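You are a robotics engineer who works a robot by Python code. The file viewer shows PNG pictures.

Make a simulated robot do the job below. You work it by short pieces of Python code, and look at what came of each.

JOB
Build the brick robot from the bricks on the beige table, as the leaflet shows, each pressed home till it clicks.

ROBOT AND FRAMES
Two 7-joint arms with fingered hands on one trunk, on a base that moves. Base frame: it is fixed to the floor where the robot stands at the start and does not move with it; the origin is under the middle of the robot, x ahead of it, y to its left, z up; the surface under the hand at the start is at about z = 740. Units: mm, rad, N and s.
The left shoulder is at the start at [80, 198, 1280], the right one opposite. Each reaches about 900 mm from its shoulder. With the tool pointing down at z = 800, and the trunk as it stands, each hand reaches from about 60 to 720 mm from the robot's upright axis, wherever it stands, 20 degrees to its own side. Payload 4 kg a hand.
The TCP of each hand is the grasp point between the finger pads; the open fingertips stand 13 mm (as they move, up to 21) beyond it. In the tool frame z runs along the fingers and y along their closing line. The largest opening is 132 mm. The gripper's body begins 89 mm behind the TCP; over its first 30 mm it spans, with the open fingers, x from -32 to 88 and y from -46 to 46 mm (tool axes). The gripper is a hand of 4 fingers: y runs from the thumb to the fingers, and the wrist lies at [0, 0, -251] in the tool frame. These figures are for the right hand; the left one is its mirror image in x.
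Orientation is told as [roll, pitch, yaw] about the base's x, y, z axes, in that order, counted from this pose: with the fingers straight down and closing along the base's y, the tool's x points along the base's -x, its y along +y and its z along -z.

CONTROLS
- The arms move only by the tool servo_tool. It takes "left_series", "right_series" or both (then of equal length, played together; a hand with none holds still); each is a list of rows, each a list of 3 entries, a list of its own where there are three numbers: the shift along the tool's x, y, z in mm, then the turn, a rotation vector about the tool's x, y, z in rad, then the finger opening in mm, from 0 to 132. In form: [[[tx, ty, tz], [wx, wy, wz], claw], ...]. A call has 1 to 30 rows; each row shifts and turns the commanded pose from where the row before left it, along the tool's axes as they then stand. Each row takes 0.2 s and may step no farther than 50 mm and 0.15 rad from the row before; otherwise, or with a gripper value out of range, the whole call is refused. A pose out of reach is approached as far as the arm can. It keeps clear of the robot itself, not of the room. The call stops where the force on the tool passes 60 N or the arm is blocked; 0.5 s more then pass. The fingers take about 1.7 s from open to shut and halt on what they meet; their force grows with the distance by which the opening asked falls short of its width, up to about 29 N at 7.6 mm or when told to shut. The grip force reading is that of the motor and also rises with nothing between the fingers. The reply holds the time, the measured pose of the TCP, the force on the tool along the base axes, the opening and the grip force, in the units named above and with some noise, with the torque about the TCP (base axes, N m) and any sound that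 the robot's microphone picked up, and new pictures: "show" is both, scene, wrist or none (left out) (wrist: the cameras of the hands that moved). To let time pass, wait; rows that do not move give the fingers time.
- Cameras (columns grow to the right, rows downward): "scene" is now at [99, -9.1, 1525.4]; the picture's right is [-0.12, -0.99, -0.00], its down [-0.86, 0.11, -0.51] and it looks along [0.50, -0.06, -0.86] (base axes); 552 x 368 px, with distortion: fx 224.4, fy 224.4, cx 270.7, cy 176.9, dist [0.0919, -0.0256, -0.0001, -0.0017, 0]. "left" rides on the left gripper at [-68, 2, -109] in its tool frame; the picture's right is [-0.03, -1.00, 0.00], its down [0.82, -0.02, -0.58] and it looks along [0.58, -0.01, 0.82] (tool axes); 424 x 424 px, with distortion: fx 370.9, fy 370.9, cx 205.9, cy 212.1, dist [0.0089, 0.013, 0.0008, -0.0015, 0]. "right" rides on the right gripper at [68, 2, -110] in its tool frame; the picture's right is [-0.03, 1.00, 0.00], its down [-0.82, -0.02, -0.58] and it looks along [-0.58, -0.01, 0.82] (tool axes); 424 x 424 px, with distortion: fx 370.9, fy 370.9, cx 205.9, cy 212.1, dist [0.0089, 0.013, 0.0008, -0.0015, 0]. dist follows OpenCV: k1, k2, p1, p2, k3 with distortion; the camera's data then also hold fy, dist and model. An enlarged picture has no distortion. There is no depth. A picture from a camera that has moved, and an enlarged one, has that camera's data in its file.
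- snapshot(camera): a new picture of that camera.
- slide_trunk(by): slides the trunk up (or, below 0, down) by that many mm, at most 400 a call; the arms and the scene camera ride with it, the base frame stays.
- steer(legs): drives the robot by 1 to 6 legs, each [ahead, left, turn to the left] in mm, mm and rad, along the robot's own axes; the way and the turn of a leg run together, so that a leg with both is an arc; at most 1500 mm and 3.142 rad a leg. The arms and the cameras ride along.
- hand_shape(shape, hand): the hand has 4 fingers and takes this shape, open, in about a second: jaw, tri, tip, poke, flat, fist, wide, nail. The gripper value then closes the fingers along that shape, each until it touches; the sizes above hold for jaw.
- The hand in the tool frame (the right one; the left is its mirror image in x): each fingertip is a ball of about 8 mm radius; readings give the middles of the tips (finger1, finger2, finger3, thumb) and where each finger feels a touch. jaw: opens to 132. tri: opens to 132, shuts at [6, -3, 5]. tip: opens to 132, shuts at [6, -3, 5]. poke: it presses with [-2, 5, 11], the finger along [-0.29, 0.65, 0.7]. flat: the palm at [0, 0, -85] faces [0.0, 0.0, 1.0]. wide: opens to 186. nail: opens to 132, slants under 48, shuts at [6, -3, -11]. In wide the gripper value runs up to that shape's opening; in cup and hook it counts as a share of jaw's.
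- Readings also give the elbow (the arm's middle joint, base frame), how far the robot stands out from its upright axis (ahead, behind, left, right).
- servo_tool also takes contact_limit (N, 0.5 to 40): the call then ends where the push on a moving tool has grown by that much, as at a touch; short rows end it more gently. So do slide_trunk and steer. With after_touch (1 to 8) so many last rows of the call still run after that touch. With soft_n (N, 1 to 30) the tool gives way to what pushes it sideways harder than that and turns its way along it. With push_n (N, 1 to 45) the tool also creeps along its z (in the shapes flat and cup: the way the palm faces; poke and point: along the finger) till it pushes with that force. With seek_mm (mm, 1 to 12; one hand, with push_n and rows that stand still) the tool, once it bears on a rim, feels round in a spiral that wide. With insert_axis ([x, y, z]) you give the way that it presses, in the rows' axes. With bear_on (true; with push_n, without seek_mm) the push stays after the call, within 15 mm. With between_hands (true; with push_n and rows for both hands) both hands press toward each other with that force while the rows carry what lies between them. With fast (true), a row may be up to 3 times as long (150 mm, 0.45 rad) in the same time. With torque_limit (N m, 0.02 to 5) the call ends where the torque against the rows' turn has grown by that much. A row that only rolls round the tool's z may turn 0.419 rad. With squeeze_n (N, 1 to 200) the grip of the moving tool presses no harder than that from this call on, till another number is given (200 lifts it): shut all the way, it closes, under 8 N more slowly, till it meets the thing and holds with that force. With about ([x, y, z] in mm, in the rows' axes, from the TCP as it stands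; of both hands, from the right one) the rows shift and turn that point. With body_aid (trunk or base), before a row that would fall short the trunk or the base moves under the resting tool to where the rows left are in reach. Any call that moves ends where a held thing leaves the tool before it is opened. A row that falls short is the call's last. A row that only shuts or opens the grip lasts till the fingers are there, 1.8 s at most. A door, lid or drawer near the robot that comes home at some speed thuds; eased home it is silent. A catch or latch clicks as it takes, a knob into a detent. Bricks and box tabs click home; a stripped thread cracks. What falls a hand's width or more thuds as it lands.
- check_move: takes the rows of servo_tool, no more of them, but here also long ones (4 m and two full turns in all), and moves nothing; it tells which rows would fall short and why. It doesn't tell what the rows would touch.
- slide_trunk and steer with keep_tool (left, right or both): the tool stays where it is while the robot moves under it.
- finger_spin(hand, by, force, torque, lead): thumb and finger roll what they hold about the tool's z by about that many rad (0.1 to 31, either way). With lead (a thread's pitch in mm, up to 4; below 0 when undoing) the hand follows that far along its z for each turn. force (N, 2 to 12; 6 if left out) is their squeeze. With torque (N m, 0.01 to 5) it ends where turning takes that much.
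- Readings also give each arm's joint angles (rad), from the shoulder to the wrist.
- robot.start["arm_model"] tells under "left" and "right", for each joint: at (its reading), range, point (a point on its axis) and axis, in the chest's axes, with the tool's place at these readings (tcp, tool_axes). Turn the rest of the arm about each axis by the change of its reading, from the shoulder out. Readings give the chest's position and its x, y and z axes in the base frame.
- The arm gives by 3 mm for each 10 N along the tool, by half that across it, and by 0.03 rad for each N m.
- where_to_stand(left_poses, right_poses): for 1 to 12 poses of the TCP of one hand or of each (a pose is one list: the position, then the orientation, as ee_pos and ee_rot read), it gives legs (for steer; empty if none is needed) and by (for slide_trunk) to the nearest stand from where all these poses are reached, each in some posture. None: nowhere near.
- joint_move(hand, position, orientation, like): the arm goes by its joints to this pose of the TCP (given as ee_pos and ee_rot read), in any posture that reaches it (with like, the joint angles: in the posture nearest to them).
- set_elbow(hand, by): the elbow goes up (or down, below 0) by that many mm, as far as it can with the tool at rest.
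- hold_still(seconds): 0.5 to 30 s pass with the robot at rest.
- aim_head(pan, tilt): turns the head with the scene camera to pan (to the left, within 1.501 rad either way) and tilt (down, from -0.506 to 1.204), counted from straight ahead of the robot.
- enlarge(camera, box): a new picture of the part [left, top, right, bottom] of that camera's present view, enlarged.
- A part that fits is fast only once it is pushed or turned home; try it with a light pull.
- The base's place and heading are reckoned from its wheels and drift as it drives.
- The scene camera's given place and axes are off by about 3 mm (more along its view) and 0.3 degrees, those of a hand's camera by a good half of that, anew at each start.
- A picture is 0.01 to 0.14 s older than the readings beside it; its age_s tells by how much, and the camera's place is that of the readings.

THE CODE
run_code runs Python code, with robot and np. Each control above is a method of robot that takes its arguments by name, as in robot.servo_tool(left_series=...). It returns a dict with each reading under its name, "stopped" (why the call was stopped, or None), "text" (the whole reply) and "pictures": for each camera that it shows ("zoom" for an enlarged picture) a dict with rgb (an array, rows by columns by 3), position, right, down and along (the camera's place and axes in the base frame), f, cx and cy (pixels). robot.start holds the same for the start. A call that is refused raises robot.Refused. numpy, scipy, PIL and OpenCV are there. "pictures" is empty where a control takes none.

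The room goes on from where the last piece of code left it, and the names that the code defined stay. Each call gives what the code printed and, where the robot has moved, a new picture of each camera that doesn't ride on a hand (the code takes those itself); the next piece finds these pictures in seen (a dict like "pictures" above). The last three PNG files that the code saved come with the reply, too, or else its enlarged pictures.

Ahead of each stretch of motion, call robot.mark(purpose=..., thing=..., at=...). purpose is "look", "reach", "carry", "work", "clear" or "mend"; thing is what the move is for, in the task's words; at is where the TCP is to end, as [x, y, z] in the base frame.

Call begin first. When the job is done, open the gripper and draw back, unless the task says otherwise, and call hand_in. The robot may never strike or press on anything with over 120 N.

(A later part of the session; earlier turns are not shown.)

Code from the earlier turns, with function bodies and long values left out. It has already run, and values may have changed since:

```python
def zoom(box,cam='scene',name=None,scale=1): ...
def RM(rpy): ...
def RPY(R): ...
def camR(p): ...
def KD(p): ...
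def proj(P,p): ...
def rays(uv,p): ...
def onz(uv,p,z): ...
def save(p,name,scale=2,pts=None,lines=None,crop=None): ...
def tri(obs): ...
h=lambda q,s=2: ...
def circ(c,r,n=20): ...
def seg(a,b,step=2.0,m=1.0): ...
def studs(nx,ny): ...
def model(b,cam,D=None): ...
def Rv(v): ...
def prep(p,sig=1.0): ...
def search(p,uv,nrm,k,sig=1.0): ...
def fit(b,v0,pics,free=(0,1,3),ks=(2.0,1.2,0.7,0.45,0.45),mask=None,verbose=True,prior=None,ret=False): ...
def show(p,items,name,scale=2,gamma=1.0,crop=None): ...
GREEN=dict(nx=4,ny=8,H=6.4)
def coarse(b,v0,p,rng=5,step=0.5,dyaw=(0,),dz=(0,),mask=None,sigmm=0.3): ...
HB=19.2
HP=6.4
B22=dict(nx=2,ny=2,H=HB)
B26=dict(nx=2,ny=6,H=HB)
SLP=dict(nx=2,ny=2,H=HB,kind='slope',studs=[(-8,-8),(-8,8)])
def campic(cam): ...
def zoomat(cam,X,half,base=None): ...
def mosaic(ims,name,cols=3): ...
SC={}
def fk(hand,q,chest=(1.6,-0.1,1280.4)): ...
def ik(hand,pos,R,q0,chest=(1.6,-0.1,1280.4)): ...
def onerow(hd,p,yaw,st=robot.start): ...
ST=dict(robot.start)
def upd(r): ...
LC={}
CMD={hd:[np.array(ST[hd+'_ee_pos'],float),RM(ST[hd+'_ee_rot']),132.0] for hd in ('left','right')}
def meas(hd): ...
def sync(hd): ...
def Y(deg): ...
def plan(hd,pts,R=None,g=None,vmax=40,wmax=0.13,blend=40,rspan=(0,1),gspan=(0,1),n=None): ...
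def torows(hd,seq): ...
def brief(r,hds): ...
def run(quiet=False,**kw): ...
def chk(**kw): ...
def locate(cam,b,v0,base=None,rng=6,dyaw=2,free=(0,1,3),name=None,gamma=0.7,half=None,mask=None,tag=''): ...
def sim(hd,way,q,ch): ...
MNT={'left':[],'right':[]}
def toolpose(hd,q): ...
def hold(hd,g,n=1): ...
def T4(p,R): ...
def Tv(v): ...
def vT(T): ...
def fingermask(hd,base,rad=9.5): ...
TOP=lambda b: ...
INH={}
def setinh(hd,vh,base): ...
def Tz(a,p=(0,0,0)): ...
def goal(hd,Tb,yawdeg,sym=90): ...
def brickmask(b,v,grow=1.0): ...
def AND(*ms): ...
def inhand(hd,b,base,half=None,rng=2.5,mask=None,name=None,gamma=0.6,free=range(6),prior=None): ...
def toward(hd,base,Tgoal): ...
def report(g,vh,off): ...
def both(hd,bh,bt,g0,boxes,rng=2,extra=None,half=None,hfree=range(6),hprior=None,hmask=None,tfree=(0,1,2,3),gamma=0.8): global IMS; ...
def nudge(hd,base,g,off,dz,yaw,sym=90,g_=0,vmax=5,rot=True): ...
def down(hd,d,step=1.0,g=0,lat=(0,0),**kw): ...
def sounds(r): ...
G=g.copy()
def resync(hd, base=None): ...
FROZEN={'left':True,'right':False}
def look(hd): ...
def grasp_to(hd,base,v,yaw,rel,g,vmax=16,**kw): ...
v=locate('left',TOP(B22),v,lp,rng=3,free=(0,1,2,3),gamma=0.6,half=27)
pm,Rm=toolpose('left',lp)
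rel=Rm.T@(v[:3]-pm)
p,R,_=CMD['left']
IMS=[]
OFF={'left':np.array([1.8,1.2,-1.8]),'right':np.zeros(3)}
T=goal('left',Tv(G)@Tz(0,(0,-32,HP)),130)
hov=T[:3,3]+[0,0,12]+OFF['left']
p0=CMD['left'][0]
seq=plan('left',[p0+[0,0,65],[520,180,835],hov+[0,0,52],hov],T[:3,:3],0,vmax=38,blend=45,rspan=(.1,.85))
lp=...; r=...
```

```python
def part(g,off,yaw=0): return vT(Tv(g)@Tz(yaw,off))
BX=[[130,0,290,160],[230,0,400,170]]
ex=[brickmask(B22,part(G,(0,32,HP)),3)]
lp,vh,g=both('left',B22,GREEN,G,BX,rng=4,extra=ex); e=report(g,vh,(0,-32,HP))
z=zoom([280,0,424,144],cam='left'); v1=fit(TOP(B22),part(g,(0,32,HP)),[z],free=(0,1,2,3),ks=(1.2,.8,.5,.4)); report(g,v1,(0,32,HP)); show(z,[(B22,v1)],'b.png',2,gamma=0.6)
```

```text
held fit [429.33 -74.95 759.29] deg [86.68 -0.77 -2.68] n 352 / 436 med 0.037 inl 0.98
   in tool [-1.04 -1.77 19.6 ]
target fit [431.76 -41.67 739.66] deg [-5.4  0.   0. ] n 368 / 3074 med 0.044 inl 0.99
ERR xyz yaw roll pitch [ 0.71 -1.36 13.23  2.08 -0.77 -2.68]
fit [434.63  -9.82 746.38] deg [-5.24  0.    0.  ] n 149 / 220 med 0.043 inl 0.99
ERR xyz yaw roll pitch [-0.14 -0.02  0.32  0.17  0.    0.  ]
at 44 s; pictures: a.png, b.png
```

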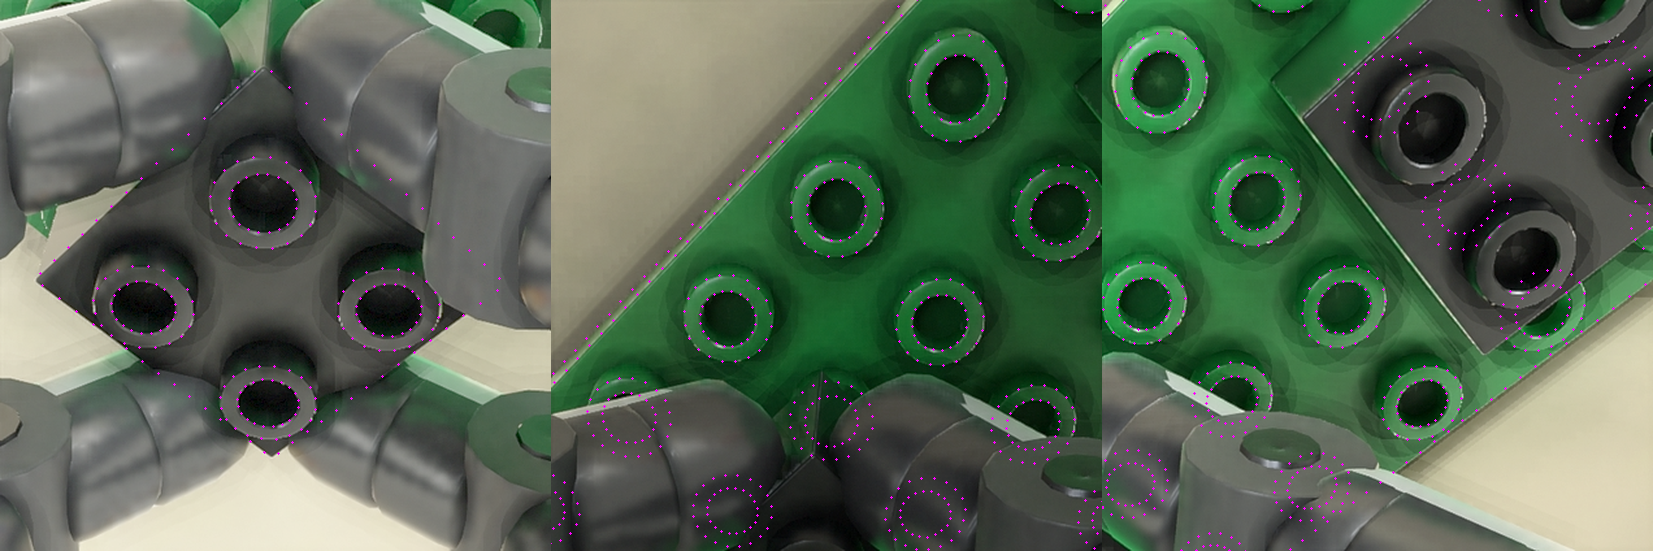

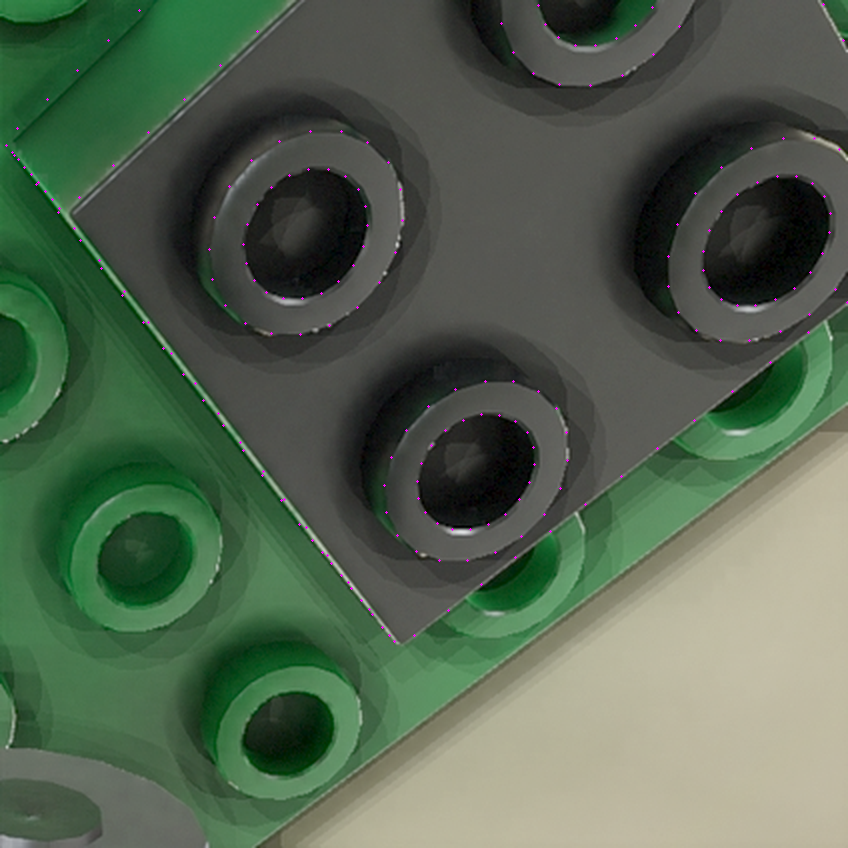

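```python
r=nudge('left',lp,g,(0,-32,HP),6.8,130,vmax=5)
ex=[brickmask(B22,part(g,(0,32,HP)),3)]
lp,vh,g=both('left',B22,GREEN,g,BX,rng=3,extra=ex); e=report(g,vh,(0,-32,HP))
```

```text
left t 44.6 pos [429.2, -74.0, 772.1] rot [  2.58   2.92 127.14] F [-0.9, 0.0, -0.7] M [-0.02, 0.0, -0.02] w 9.9 gf 28.8 | cmd-meas [ 1.98  2.24 -2.56]
   >> None ['left_touch: [[-15.2, 8.4, 6.2], [15.6, 6.1, 8.0], [15.1, -8.0, 9.2], [-17.5, -6.3, 2.8]]', "left joints allow a turn about the tool's z of: [3.84, -2.094]", 'stops so far: 3']
held fit [430.24 -74.01 752.78] deg [84.71 -0.14  0.05] n 371 / 436 med 0.034 inl 0.97
   in tool [-1.12 -1.8  19.57]
target fit [432.46 -42.07 740.37] deg [-5.4  0.   0. ] n 312 / 3066 med 0.051 inl 0.97
ERR xyz yaw roll pitch [ 0.79 -0.01  6.01  0.11 -0.14  0.05]
at 45 s; pictures: scene, a.png
```

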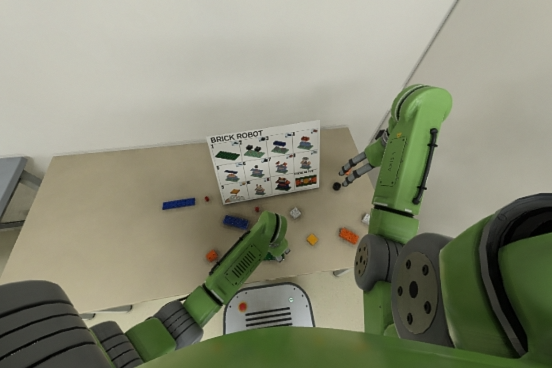

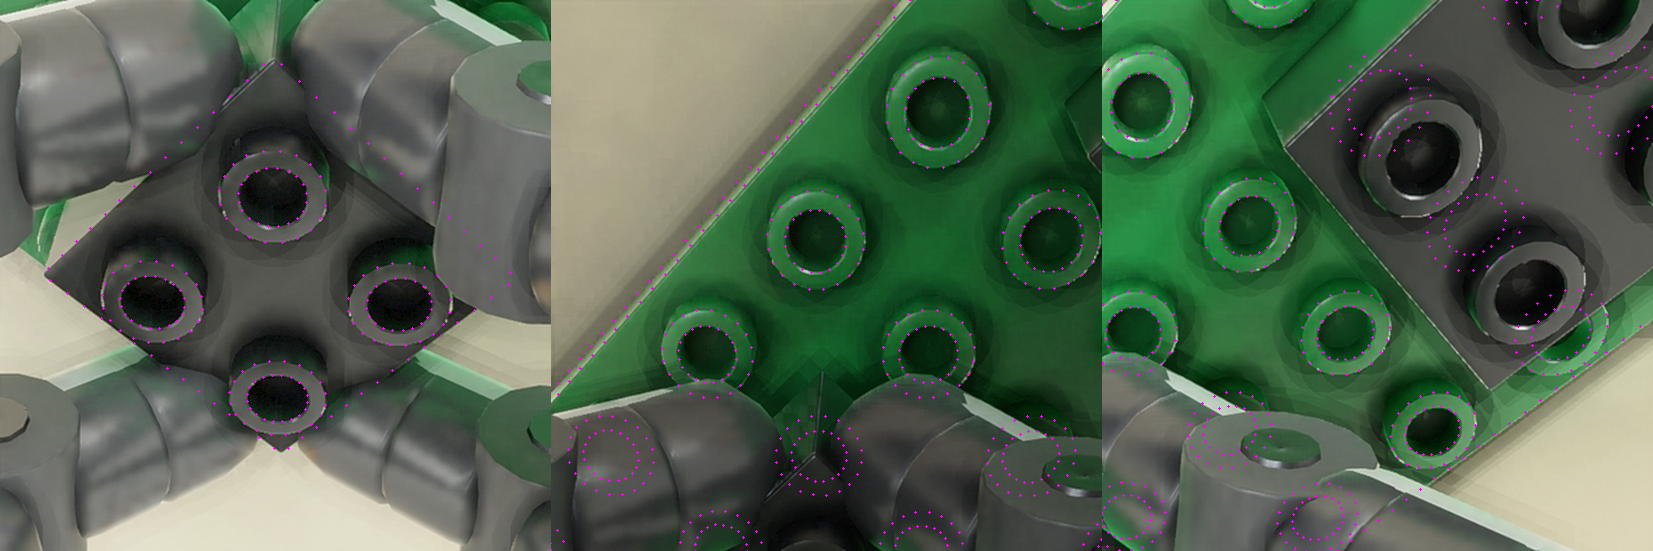

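```python
def press(hd,g,e,depth,limit,step=1.2,grip=0):
    lat=-(Rv(g)@np.r_[e[:2],0])[:2]; p,R,_=CMD[hd]
    seq=[(p+np.r_[lat,-0.4],R,grip)]; n=int(np.ceil((depth-0.4)/step))
    seq+=[(p+np.r_[lat,-0.4-(depth-0.4)*(i+1)/n],R,grip) for i in range(n)]
    return run(**{hd:seq},contact_limit=limit)
robot.mark(purpose='work',thing='black 2x2 brick (right leg)',at=(np.array(ST['left_ee_pos'])-[0,0,6]).tolist())
r=press('left',g,e,15,28)
lp,vh,g=both('left',B22,GREEN,g,BX,rng=3,extra=ex); e=report(g,vh,(0,-32,HP))
```

```text
left t 47.9 pos [430.4, -74.8, 768.5] rot [  2.69   3.21 126.91] F [0.3, 0.2, 1.5] M [-0.03, 0.02, -0.01] w 9.9 gf 28.5 | cmd-meas [ -0.01   3.12 -13.96]
   >> stopped in row 14 (left hand): the force on the tool changed by as much as was asked; the commanded pose now lies on the row's line, as far along as the tool got ['left_touch: [[-14.9, 8.0, 7.1], [14.0, 6.1, 8.2], [15.5, -8.6, 9.5], [-18.8, -5.1, 3.6]]', "left joints allow a turn about the tool's z of: [3.84, -2.094]", 'stops so far: 3', "stopped in row 14 (left hand): the force on the tool changed by as much as was asked; the commanded pose now lies on the row's line, as far along as the tool got"]
held fit [430.72 -71.43 750.19] deg [85.14 -0.37  0.58] n 355 / 436 med 0.035 inl 0.98
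   in tool [-1.16 -1.84 19.31]
target fit [432.86 -40.6  739.84] deg [-5.35  0.    0.  ] n 229 / 3060 med 0.047 inl 0.95
ERR xyz yaw roll pitch [ 0.75  1.11  3.95  0.49 -0.37  0.58]
at 48 s; pictures: scene, a.png
```

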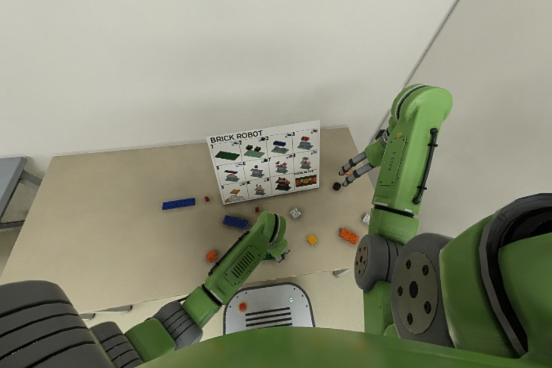

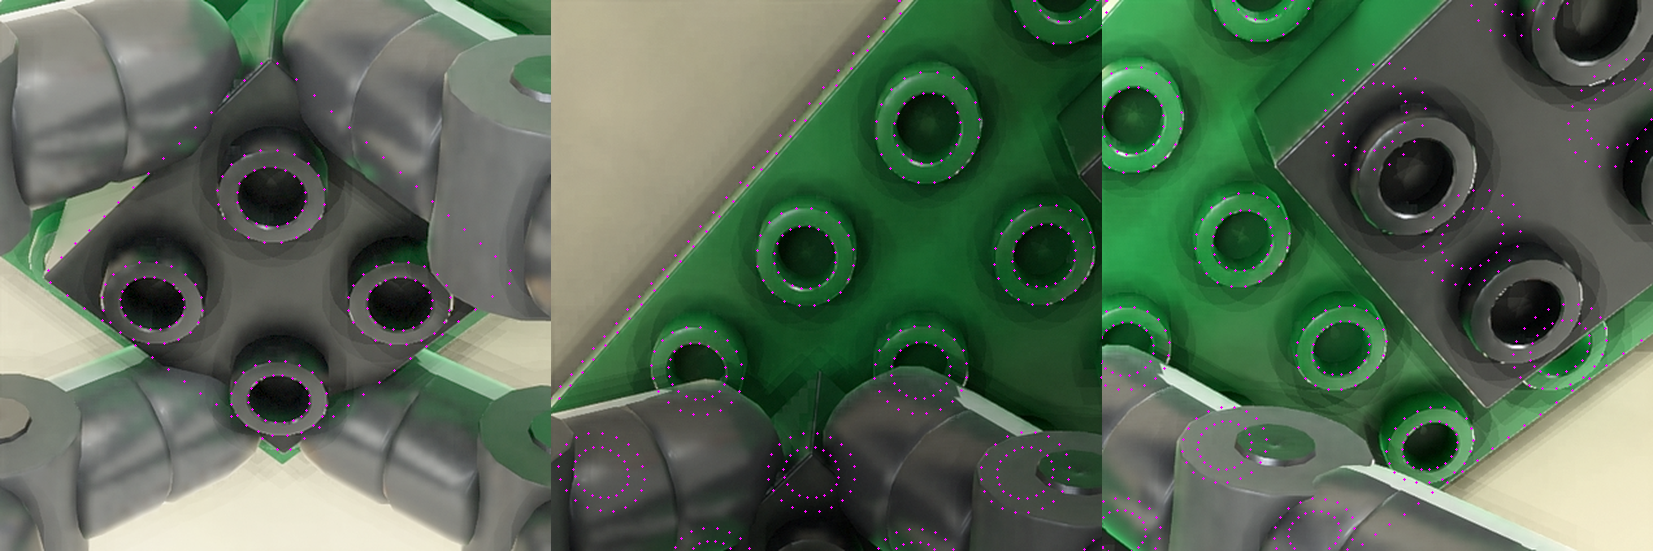

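```python
def slide(hd,g,e,dz=0.0,grip=0,gain=1.0):
    lat=-(Rv(g)@np.r_[e[:2],0])[:2]*gain; p,R,_=CMD[hd]
    return run(**{hd:[(p+np.r_[lat*.5,0],R,grip),(p+np.r_[lat,dz],R,grip)]})
r=slide('left',g,e,dz=-0.3)
lp,vh,g=both('left',B22,GREEN,g,BX,rng=3,extra=ex); e=report(g,vh,(0,-32,HP))
```

```text
left t 48.4 pos [428.9, -73.3, 769.5] rot [  2.75   2.46 127.02] F [0.4, 1.3, 2.5] M [0.0, -0.05, -0.04] w 9.9 gf 28.9 | cmd-meas [ 0.65 -2.53 -1.3 ]
   >> None ['left_touch: [[-14.9, 8.2, 7.3], [15.3, 5.7, 8.0], [14.9, -8.3, 9.7], [-17.4, -4.9, 3.2]]', "left joints allow a turn about the tool's z of: [3.84, -2.094]", 'stops so far: 3']
held fit [429.29 -72.64 749.68] deg [85.38 -0.29  0.09] n 361 / 436 med 0.037 inl 0.97
   in tool [-1.08 -1.88 19.39]
target fit [433.03 -42.35 739.15] deg [-5.36  0.    0.  ] n 246 / 3064 med 0.055 inl 0.98
ERR xyz yaw roll pitch [-0.9   1.5   4.12  0.74 -0.29  0.09]
at 48 s; pictures: scene, a.png
```

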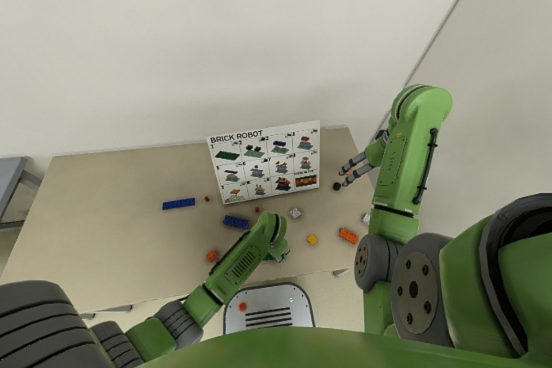

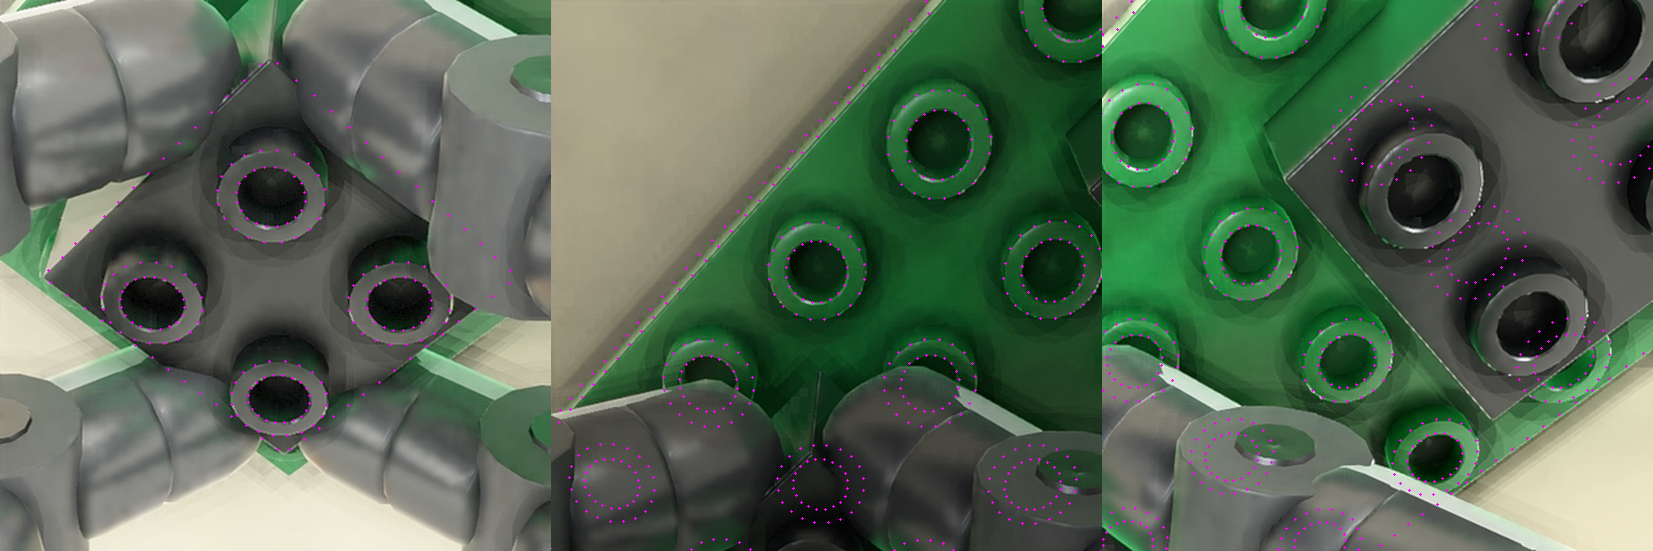

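```python
def seek(hd,push=25,rad=3,grip=0,n=2):
    _,Rm=meas(hd); ax=(Rm.T@[0,0,-1]).round(4).tolist()
    return run(**{hd:hold(hd,grip,n)},push_n=push,seek_mm=rad,insert_axis=ax)
r=seek('left',28,3)
lp,vh,g=both('left',B22,GREEN,g,BX,rng=4,extra=ex); e=report(g,vh,(0,-32,HP))
```

```text
left t 58.6 pos [427.8, -73.1, 764.4] rot [  2.86   3.21 127.14] F [-0.4, -0.9, 1.8] M [-0.05, -0.07, -0.02] w 9.7 gf 29.1 | cmd-meas [ 1.75 -2.73  3.8 ]
   >> stopped in row 2 (left hand): it sank and bears again, or is held from two sides; the commanded pose is now the measured one ['left_touch: [[-14.4, 7.7, 5.3], [14.2, 5.3, 7.8], [14.4, -7.8, 8.9], [-18.2, -4.7, 3.2]]', "left joints allow a turn about the tool's z of: [3.84, -2.094]", 'the left tool went since the first touch: [-0.3, -0.2, -4.4]', 'heard: click', 'stops so far: 3', 'stopped in row 2 (left hand): it sank and bears again, or is held from two sides; the commanded pose is now the measured one']
held fit [428.85 -72.3  744.33] deg [86.16 -0.61  0.08] n 359 / 436 med 0.037 inl 0.97
   in tool [-1.33 -1.92 19.1 ]
target fit [430.77 -40.11 738.02] deg [-3.84  0.    0.  ] n 229 / 3058 med 0.043 inl 0.95
ERR xyz yaw roll pitch [ 0.24 -0.25 -0.09  0.   -0.61  0.08]
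at 59 s; pictures: scene, a.png
```

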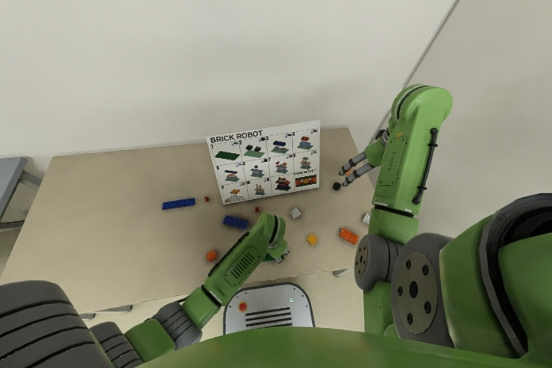

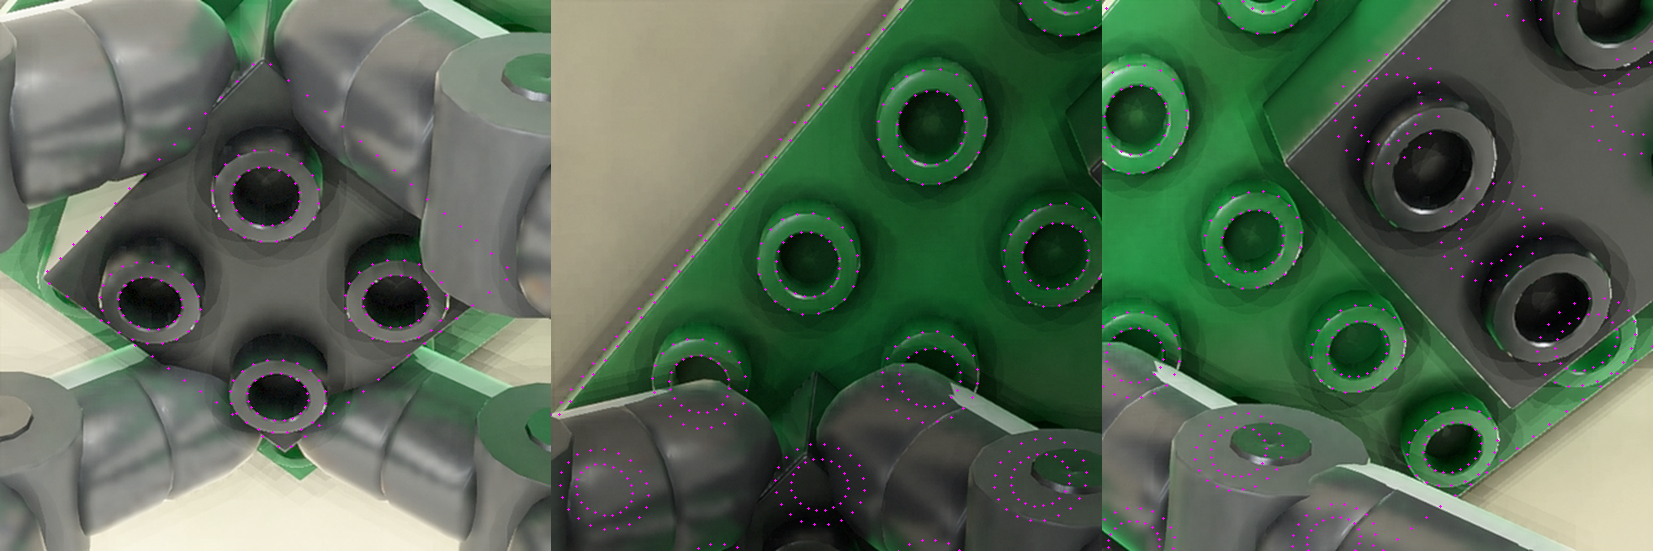

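```python
G=g.copy(); G[2]=739.0
robot.mark(purpose='clear',thing='black 2x2 brick (right leg)',at=(np.array(ST['left_ee_pos'])+[0,0,45]).tolist())
r=run(left=hold('left',30,1),quiet=True)
p=CMD['left'][0].copy(); tgt=np.array([556.5,67,800.]); Rg=Y(67.9)
seq=plan('left',[p+[0,0,62],tgt+[0,0,28],tgt],Rg,52,vmax=35,blend=30,rspan=(.2,.92),gspan=(.15,.7))
robot.mark(purpose='reach',thing='blue 2x6 brick',at=[556.5,67,757])
if chk(left=seq):
    r=run(left=seq+seq[-1:])
    lp=look('left'); IMS=[]
    v=locate('left',B26,[556.5,67,738.5,np.radians(157.9)],lp,free=(0,1,2,3),mask=fingermask('left',lp)); mosaic(IMS,'a.png')
    pm,Rm=toolpose('left',lp); print('brick in tool',Rm.T@(v[:3]-pm))
    scn=campic('scene'); z=zoomat('scene',G[:3]+[0,0,10],60,scn); save(z,'b.png',2)
```

```text
check: every row is in reach
left t 63.4 pos [555.7, 66.3, 798.5] rot [-0.06 -0.06 67.72] F [0.2, 0.1, 0.0] M [0.03, 0.0, 0.0] w 51.6 gf 0.1 | cmd-meas [0.8 0.7 1.5]
   >> None ["left joints allow a turn about the tool's z of: [2.269, -3.665]", 'stops so far: 3']
left  fit [556.76  66.94 740.21] deg [157.84   0.     0.  ] n 437 / 632 med 0.059 inl 0.92
brick in tool [-0.67 -1.5  60.08]
at 63 s; pictures: scene, a.png, b.png
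```

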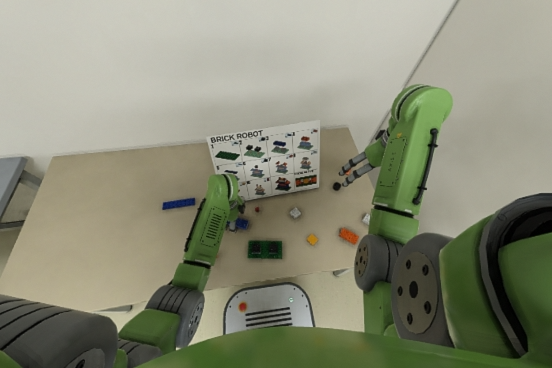

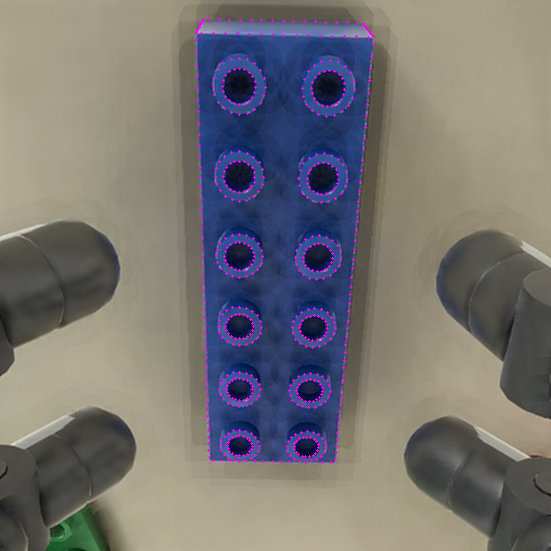

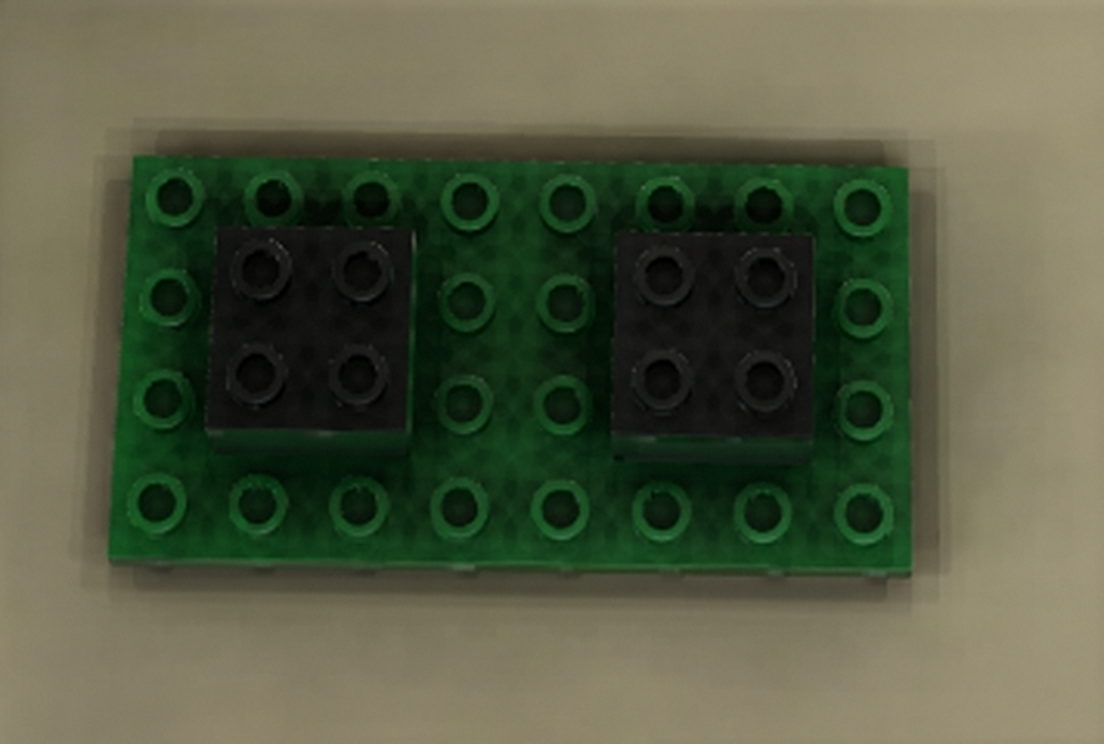

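```python
IMS=[]
def scene_green(scn=None,rng=8,dyaw=8,tops=()):
    scn=scn or campic('scene'); g0=G.copy(); g0[:3]=G[:3]-SOFF
    mk=AND(*[brickmask(b,part(g0,o),5) for b,o in tops]) if tops else None
    g=locate('scene',GREEN,g0,scn,rng=rng,dyaw=dyaw,mask=mk,tag='green'); g[:3]+=SOFF; g[2]=739; return g
SOFF=np.array([1.6,-4.3,-4.0])
BUILT=[(B22,(0,32,HP)),(B22,(0,-32,HP))]
sl=locate('scene',SLP,SC['slopeL'],scn,rng=4); print(sl[:2]+SOFF[:2],LC['slopeL'][:2])
G=scene_green(scn,tops=BUILT); print(G)
r=grasp_to('left',lp,v,67.84,(0,-0.7,19.5),46)
r=run(left=hold('left',0,1)); print(r['left_fingertips'])
lp=look('left'); pm,Rm=toolpose('left',lp); INH['left']=T4([0,-0.8,18.5],(np.linalg.inv(T4(pm,Rm))@Tv(v))[:3,:3]); vh=inhand('left',TOP(B26),lp,half=50)
mosaic(IMS,'a.png')
```

```text
scene  fit [442.56 167.44 743.  ] deg [32.85  0.    0.  ] n 24 / 210 med 0.062 inl 0.92
[444.16 163.14] [439.28 160.86]
scene green fit [436.48 -31.7  743.  ] deg [-8.01  0.    0.  ] n 619 / 1537 med 0.069 inl 0.84
[438.08 -36.   739.    -0.14   0.     0.  ]
left t 64.5 pos [556.7, 67.8, 758.1] rot [ 0.17  0.34 67.78] F [-1.1, 0.8, 0.0] M [-0.02, 0.0, 0.02] w 45.4 gf 0.0 | cmd-meas [ 0.88 -0.45  1.32]
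   >> None ["left joints allow a turn about the tool's z of: [2.269, -3.665]", 'stops so far: 3']
left t 66.0 pos [556.7, 68.0, 758.3] rot [ 0.11  0.34 67.78] F [0.3, 0.7, 0.3] M [0.01, 0.0, 0.0] w 28.4 gf 29.3 | cmd-meas [ 0.88 -0.65  1.12]
   >> None ['left_touch: [[-18.6, 16.2, 6.0], [18.2, 15.9, 3.3], [17.7, -15.0, 4.3], [-18.8, -15.4, 3.8]]', "left joints allow a turn about the tool's z of: [2.269, -3.665]", 'stops so far: 3']
[[-18.2, 20.9, 5.2], [17.9, 21.1, 4.1], [19.2, -20.0, 4.5], [-19.9, -20.3, 4.3]]
held fit [556.67  67.74 741.03] deg [158.02   0.37   0.3 ] n 851 / 1192 med 0.048 inl 0.96
   in tool [-0.27 -0.36 17.31]
at 66 s; pictures: scene
```

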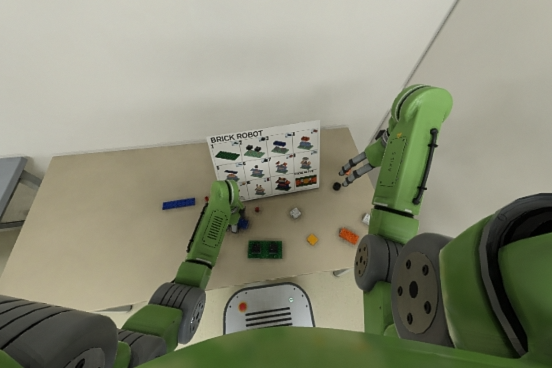

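```python
Z1=HP+HB
T=goal('left',Tv(G)@Tz(0,(0,0,Z1)),85,180); print(T[:3,3],np.degrees(RPY(T[:3,:3])))
hov=T[:3,3]+[0,0,11]+[0.8,0,0]; p0=CMD['left'][0]
seq=plan('left',[p0+[0,0,62],hov+[0,0,28],hov],T[:3,:3],0,vmax=30,blend=30,rspan=(.15,.85))
robot.mark(purpose='carry',thing='blue 2x6 brick',at=T[:3,3].tolist())
if chk(left=seq):
    r=run(left=seq+seq[-1:]); print(r['left_fingertips'])
    lp=look('left'); save(lp,'b.png',2)
```

```text
[437.79 -36.26 781.91] [ 0.38 -0.07 81.77]
check: every row is in reach
left t 68.7 pos [435.5, -36.5, 792.1] rot [ 0.23 -0.11 81.53] F [-0.6, -0.3, -0.3] M [-0.04, 0.04, 0.03] w 28.4 gf 29.2 | cmd-meas [3.09 0.24 0.81]
   >> None ['left_touch: [[-18.0, 15.7, 3.6], [18.0, 15.7, 3.2], [17.7, -15.4, 4.0], [-19.2, -14.3, 3.5]]', "left joints allow a turn about the tool's z of: [2.967, -2.967]", 'stops so far: 3']
[[-18.2, 20.9, 5.2], [17.9, 21.1, 4.1], [19.2, -20.0, 4.5], [-19.9, -20.3, 4.3]]
at 69 s; pictures: scene, b.png
```

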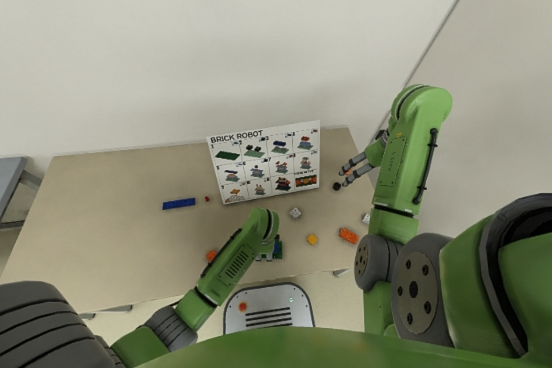

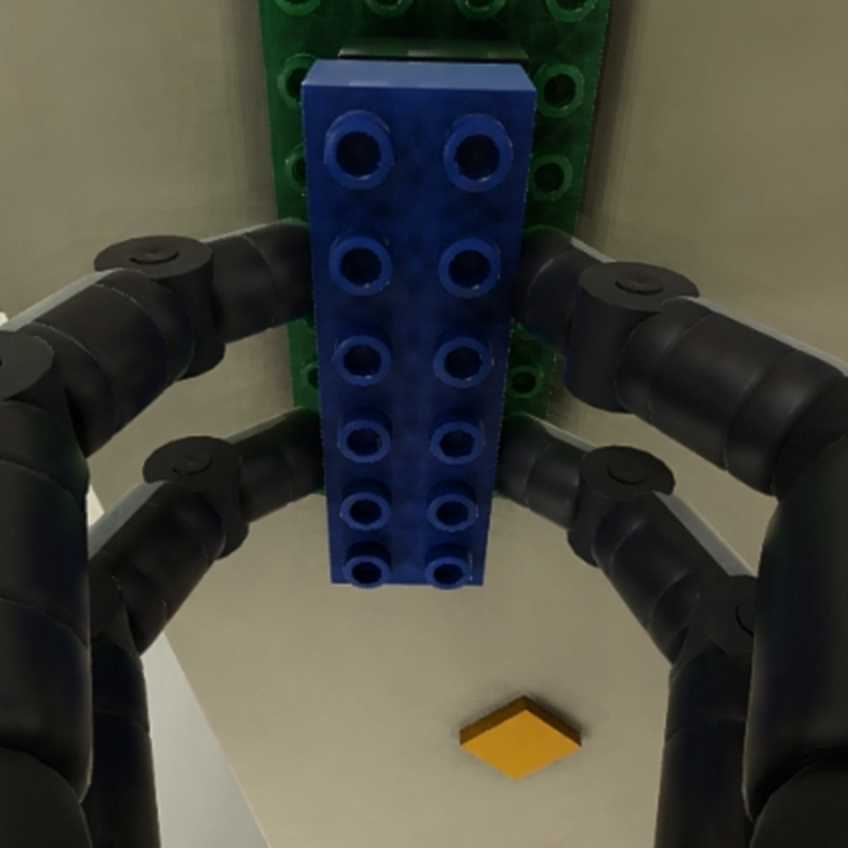

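```python
BX=[[120,0,220,100],[215,0,315,100],[130,110,290,270]]
def builtmask(g,grow=1.5): return [brickmask(b,part(g,o),grow) for b,o in BUILT]
lp,vh,g=both('left',B26,GREEN,G,BX,rng=5,extra=builtmask(G),half=50); e=report(g,vh,(0,0,Z1))
lp,vh,g=both('left',B26,GREEN,g,BX,rng=1,extra=builtmask(g),half=50); e=report(g,vh,(0,0,Z1)); mosaic(IMS,'a2.png',2)
```

```text
held fit [437.58 -35.   773.45] deg [171.81  -0.07  -0.16] n 864 / 1192 med 0.049 inl 0.98
   in tool [-0.36 -0.28 17.2 ]
target fit [440.35 -36.27 738.71] deg [-8.02  0.    0.  ] n 200 / 4479 med 0.047 inl 0.94
ERR xyz yaw roll pitch [-2.92  0.87  9.15 -0.18 -0.07 -0.16]
held fit [437.6  -35.01 773.44] deg [171.79  -0.06  -0.04] n 860 / 1192 med 0.048 inl 0.98
   in tool [-0.35 -0.3  17.21]
target fit [440.35 -36.26 738.7 ] deg [-8.02  0.    0.  ] n 188 / 4479 med 0.042 inl 0.94
ERR xyz yaw roll pitch [-2.9   0.86  9.14 -0.19 -0.06 -0.04]
at 69 s; pictures: a.png, a2.png
```

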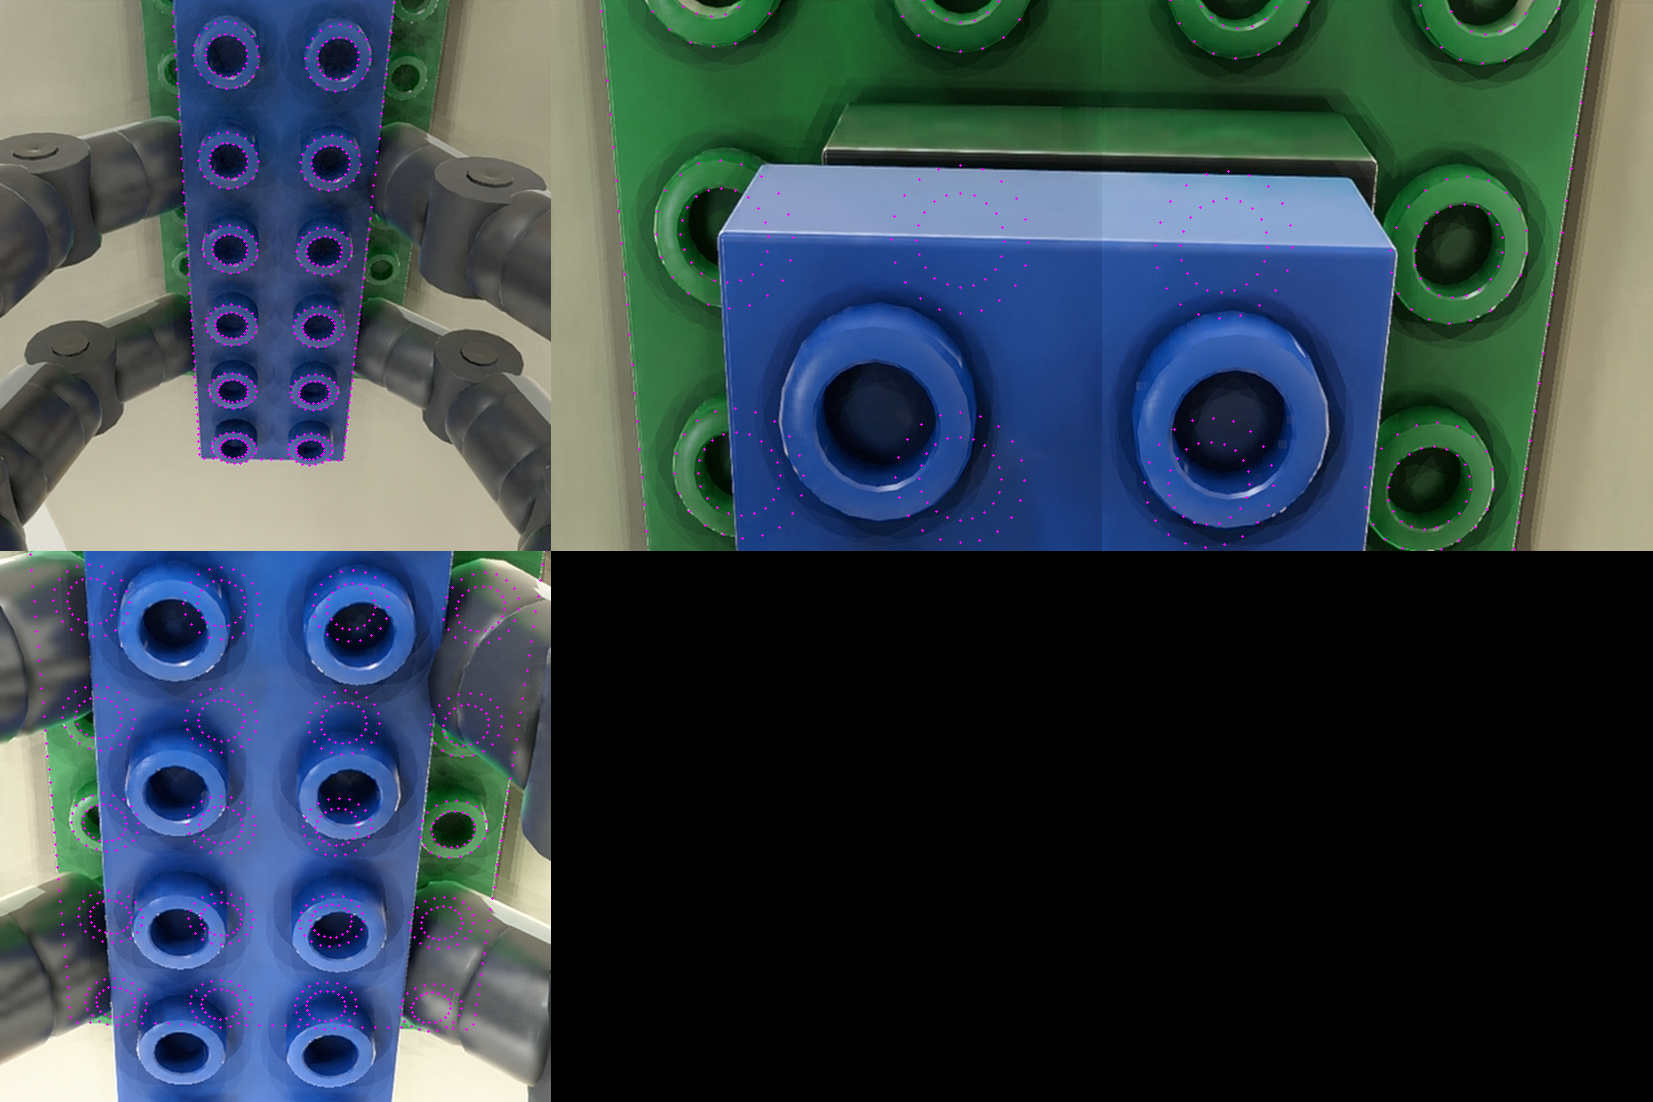

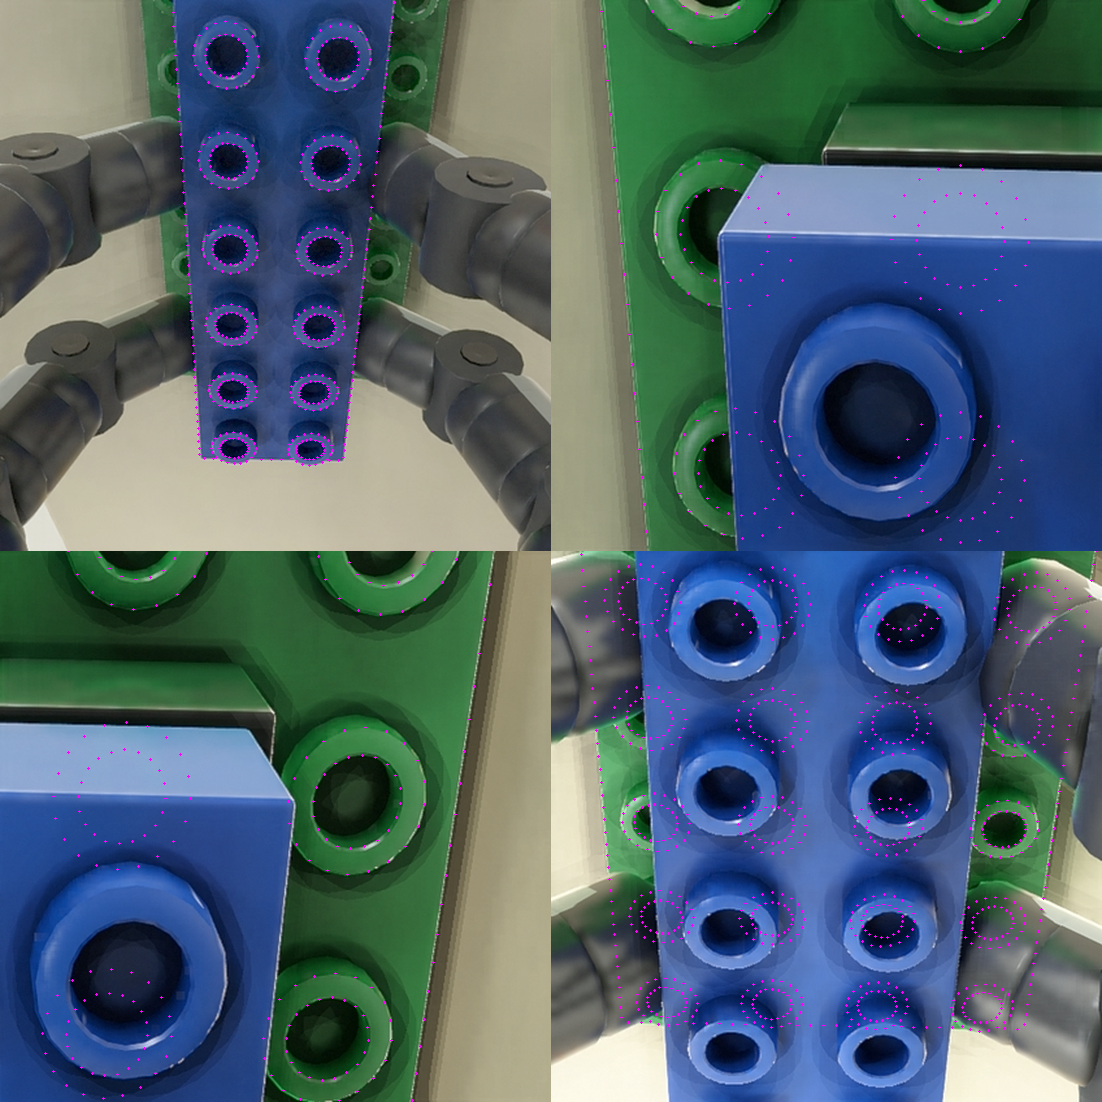

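```python
r=nudge('left',lp,g,(0,0,Z1),5.8,85,sym=180,vmax=4)
lp,vh,g=both('left',B26,GREEN,g,BX,rng=3,extra=builtmask(g),half=50); e=report(g,vh,(0,0,Z1)); mosaic(IMS[:2],'a.png',2)
```

```text
left t 69.5 pos [440.6, -37.7, 788.6] rot [ 0.23  0.   81.53] F [-1.0, -0.3, -0.5] M [-0.02, 0.01, -0.03] w 28.4 gf 28.9 | cmd-meas [0.73 0.22 0.96]
   >> None ['left_touch: [[-18.4, 16.4, 3.9], [17.7, 16.0, 4.0], [18.1, -16.4, 3.9], [-19.0, -14.8, 3.8]]', "left joints allow a turn about the tool's z of: [2.967, -2.967]", 'stops so far: 3']
held fit [441.   -34.67 771.17] deg [171.71  -0.11  -0.15] n 847 / 1192 med 0.049 inl 0.97
   in tool [-0.44 -0.24 17.11]
target fit [439.33 -33.88 739.61] deg [-8.16  0.    0.  ] n 171 / 4479 med 0.049 inl 0.93
ERR xyz yaw roll pitch [ 1.76 -0.54  5.96 -0.13 -0.11 -0.15]
at 69 s; pictures: scene, a.png
```

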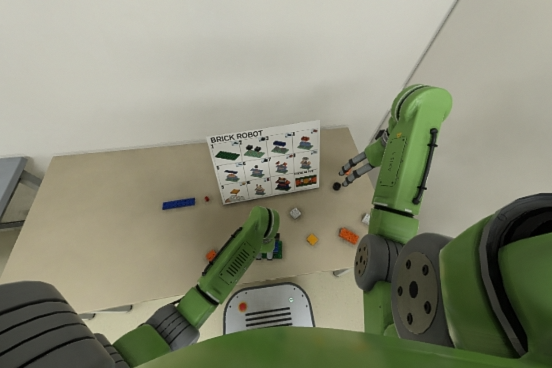

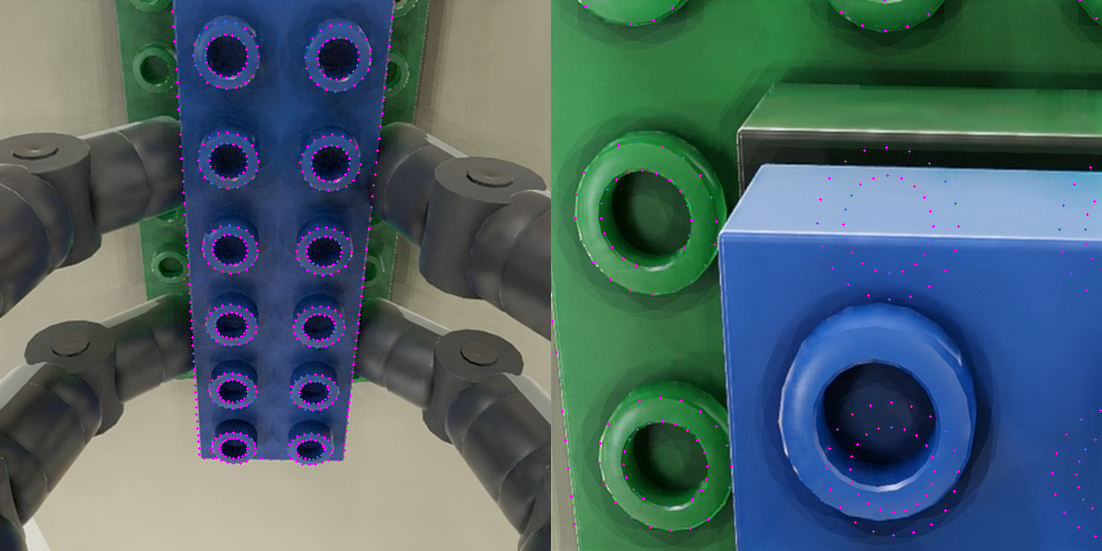

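```python
r=slide('left',g,e,dz=-0.8)
lp,vh,g=both('left',B26,GREEN,g,BX,rng=3,extra=builtmask(g),half=50); e=report(g,vh,(0,0,Z1))
if np.hypot(*e[:2])<1.5:
    robot.mark(purpose='work',thing='blue 2x6 brick',at=(np.array(ST['left_ee_pos'])-[0,0,e[2]]).tolist())
    r=seek('left',38,2.5)
    lp,vh,g=both('left',B26,GREEN,g,BX,rng=4,extra=builtmask(g),half=50); e=report(g,vh,(0,0,Z1))
mosaic(IMS[:3],'a.png',3)
```

```text
left t 70.1 pos [439.3, -35.0, 787.7] rot [ 0.23  0.   81.53] F [0.1, 0.0, 0.2] M [-0.02, 0.02, 0.01] w 28.4 gf 29.5 | cmd-meas [ 0.37 -1.69  1.06]
   >> None ['left_touch: [[-18.0, 16.5, 4.0], [17.9, 15.1, 4.6], [17.6, -16.8, 3.9], [-18.5, -14.4, 4.5]]', "left joints allow a turn about the tool's z of: [2.967, -2.967]", 'stops so far: 3']
held fit [439.15 -35.6  770.68] deg [171.75  -0.14   0.14] n 841 / 1192 med 0.052 inl 0.98
   in tool [-0.45 -0.29 17.1 ]
target fit [438.96 -36.01 739.85] deg [-8.13  0.    0.  ] n 197 / 4479 med 0.065 inl 0.89
ERR xyz yaw roll pitch [ 0.13  0.43  5.23 -0.12 -0.14  0.14]
left t 86.9 pos [437.6, -35.1, 785.2] rot [ 0.23 -0.11 81.53] F [-0.2, 0.0, -0.4] M [-0.04, 0.03, 0.03] w 28.8 gf 29.0 | cmd-meas [ 2.07 -1.59  3.56]
   >> None ['left_touch: [[-18.3, 15.9, 3.7], [18.0, 15.6, 4.1], [18.6, -16.0, 4.4], [-19.6, -15.3, 3.6]]', "left joints allow a turn about the tool's z of: [2.967, -2.967]", 'the left tool went since the first touch: [-0.9, 1.3, 0.2]', 'stops so far: 3']
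held fit [437.39 -34.34 769.15] deg [171.86  -0.03  -0.05] n 853 / 1192 med 0.049 inl 0.98
   in tool [-0.49 -0.36 16.88]
target fit [437.36 -34.7  740.21] deg [-8.11  0.    0.  ] n 206 / 4479 med 0.052 inl 0.91
ERR xyz yaw roll pitch [-0.02  0.36  3.34 -0.04 -0.03 -0.05]
at 87 s; pictures: scene, a.png
```

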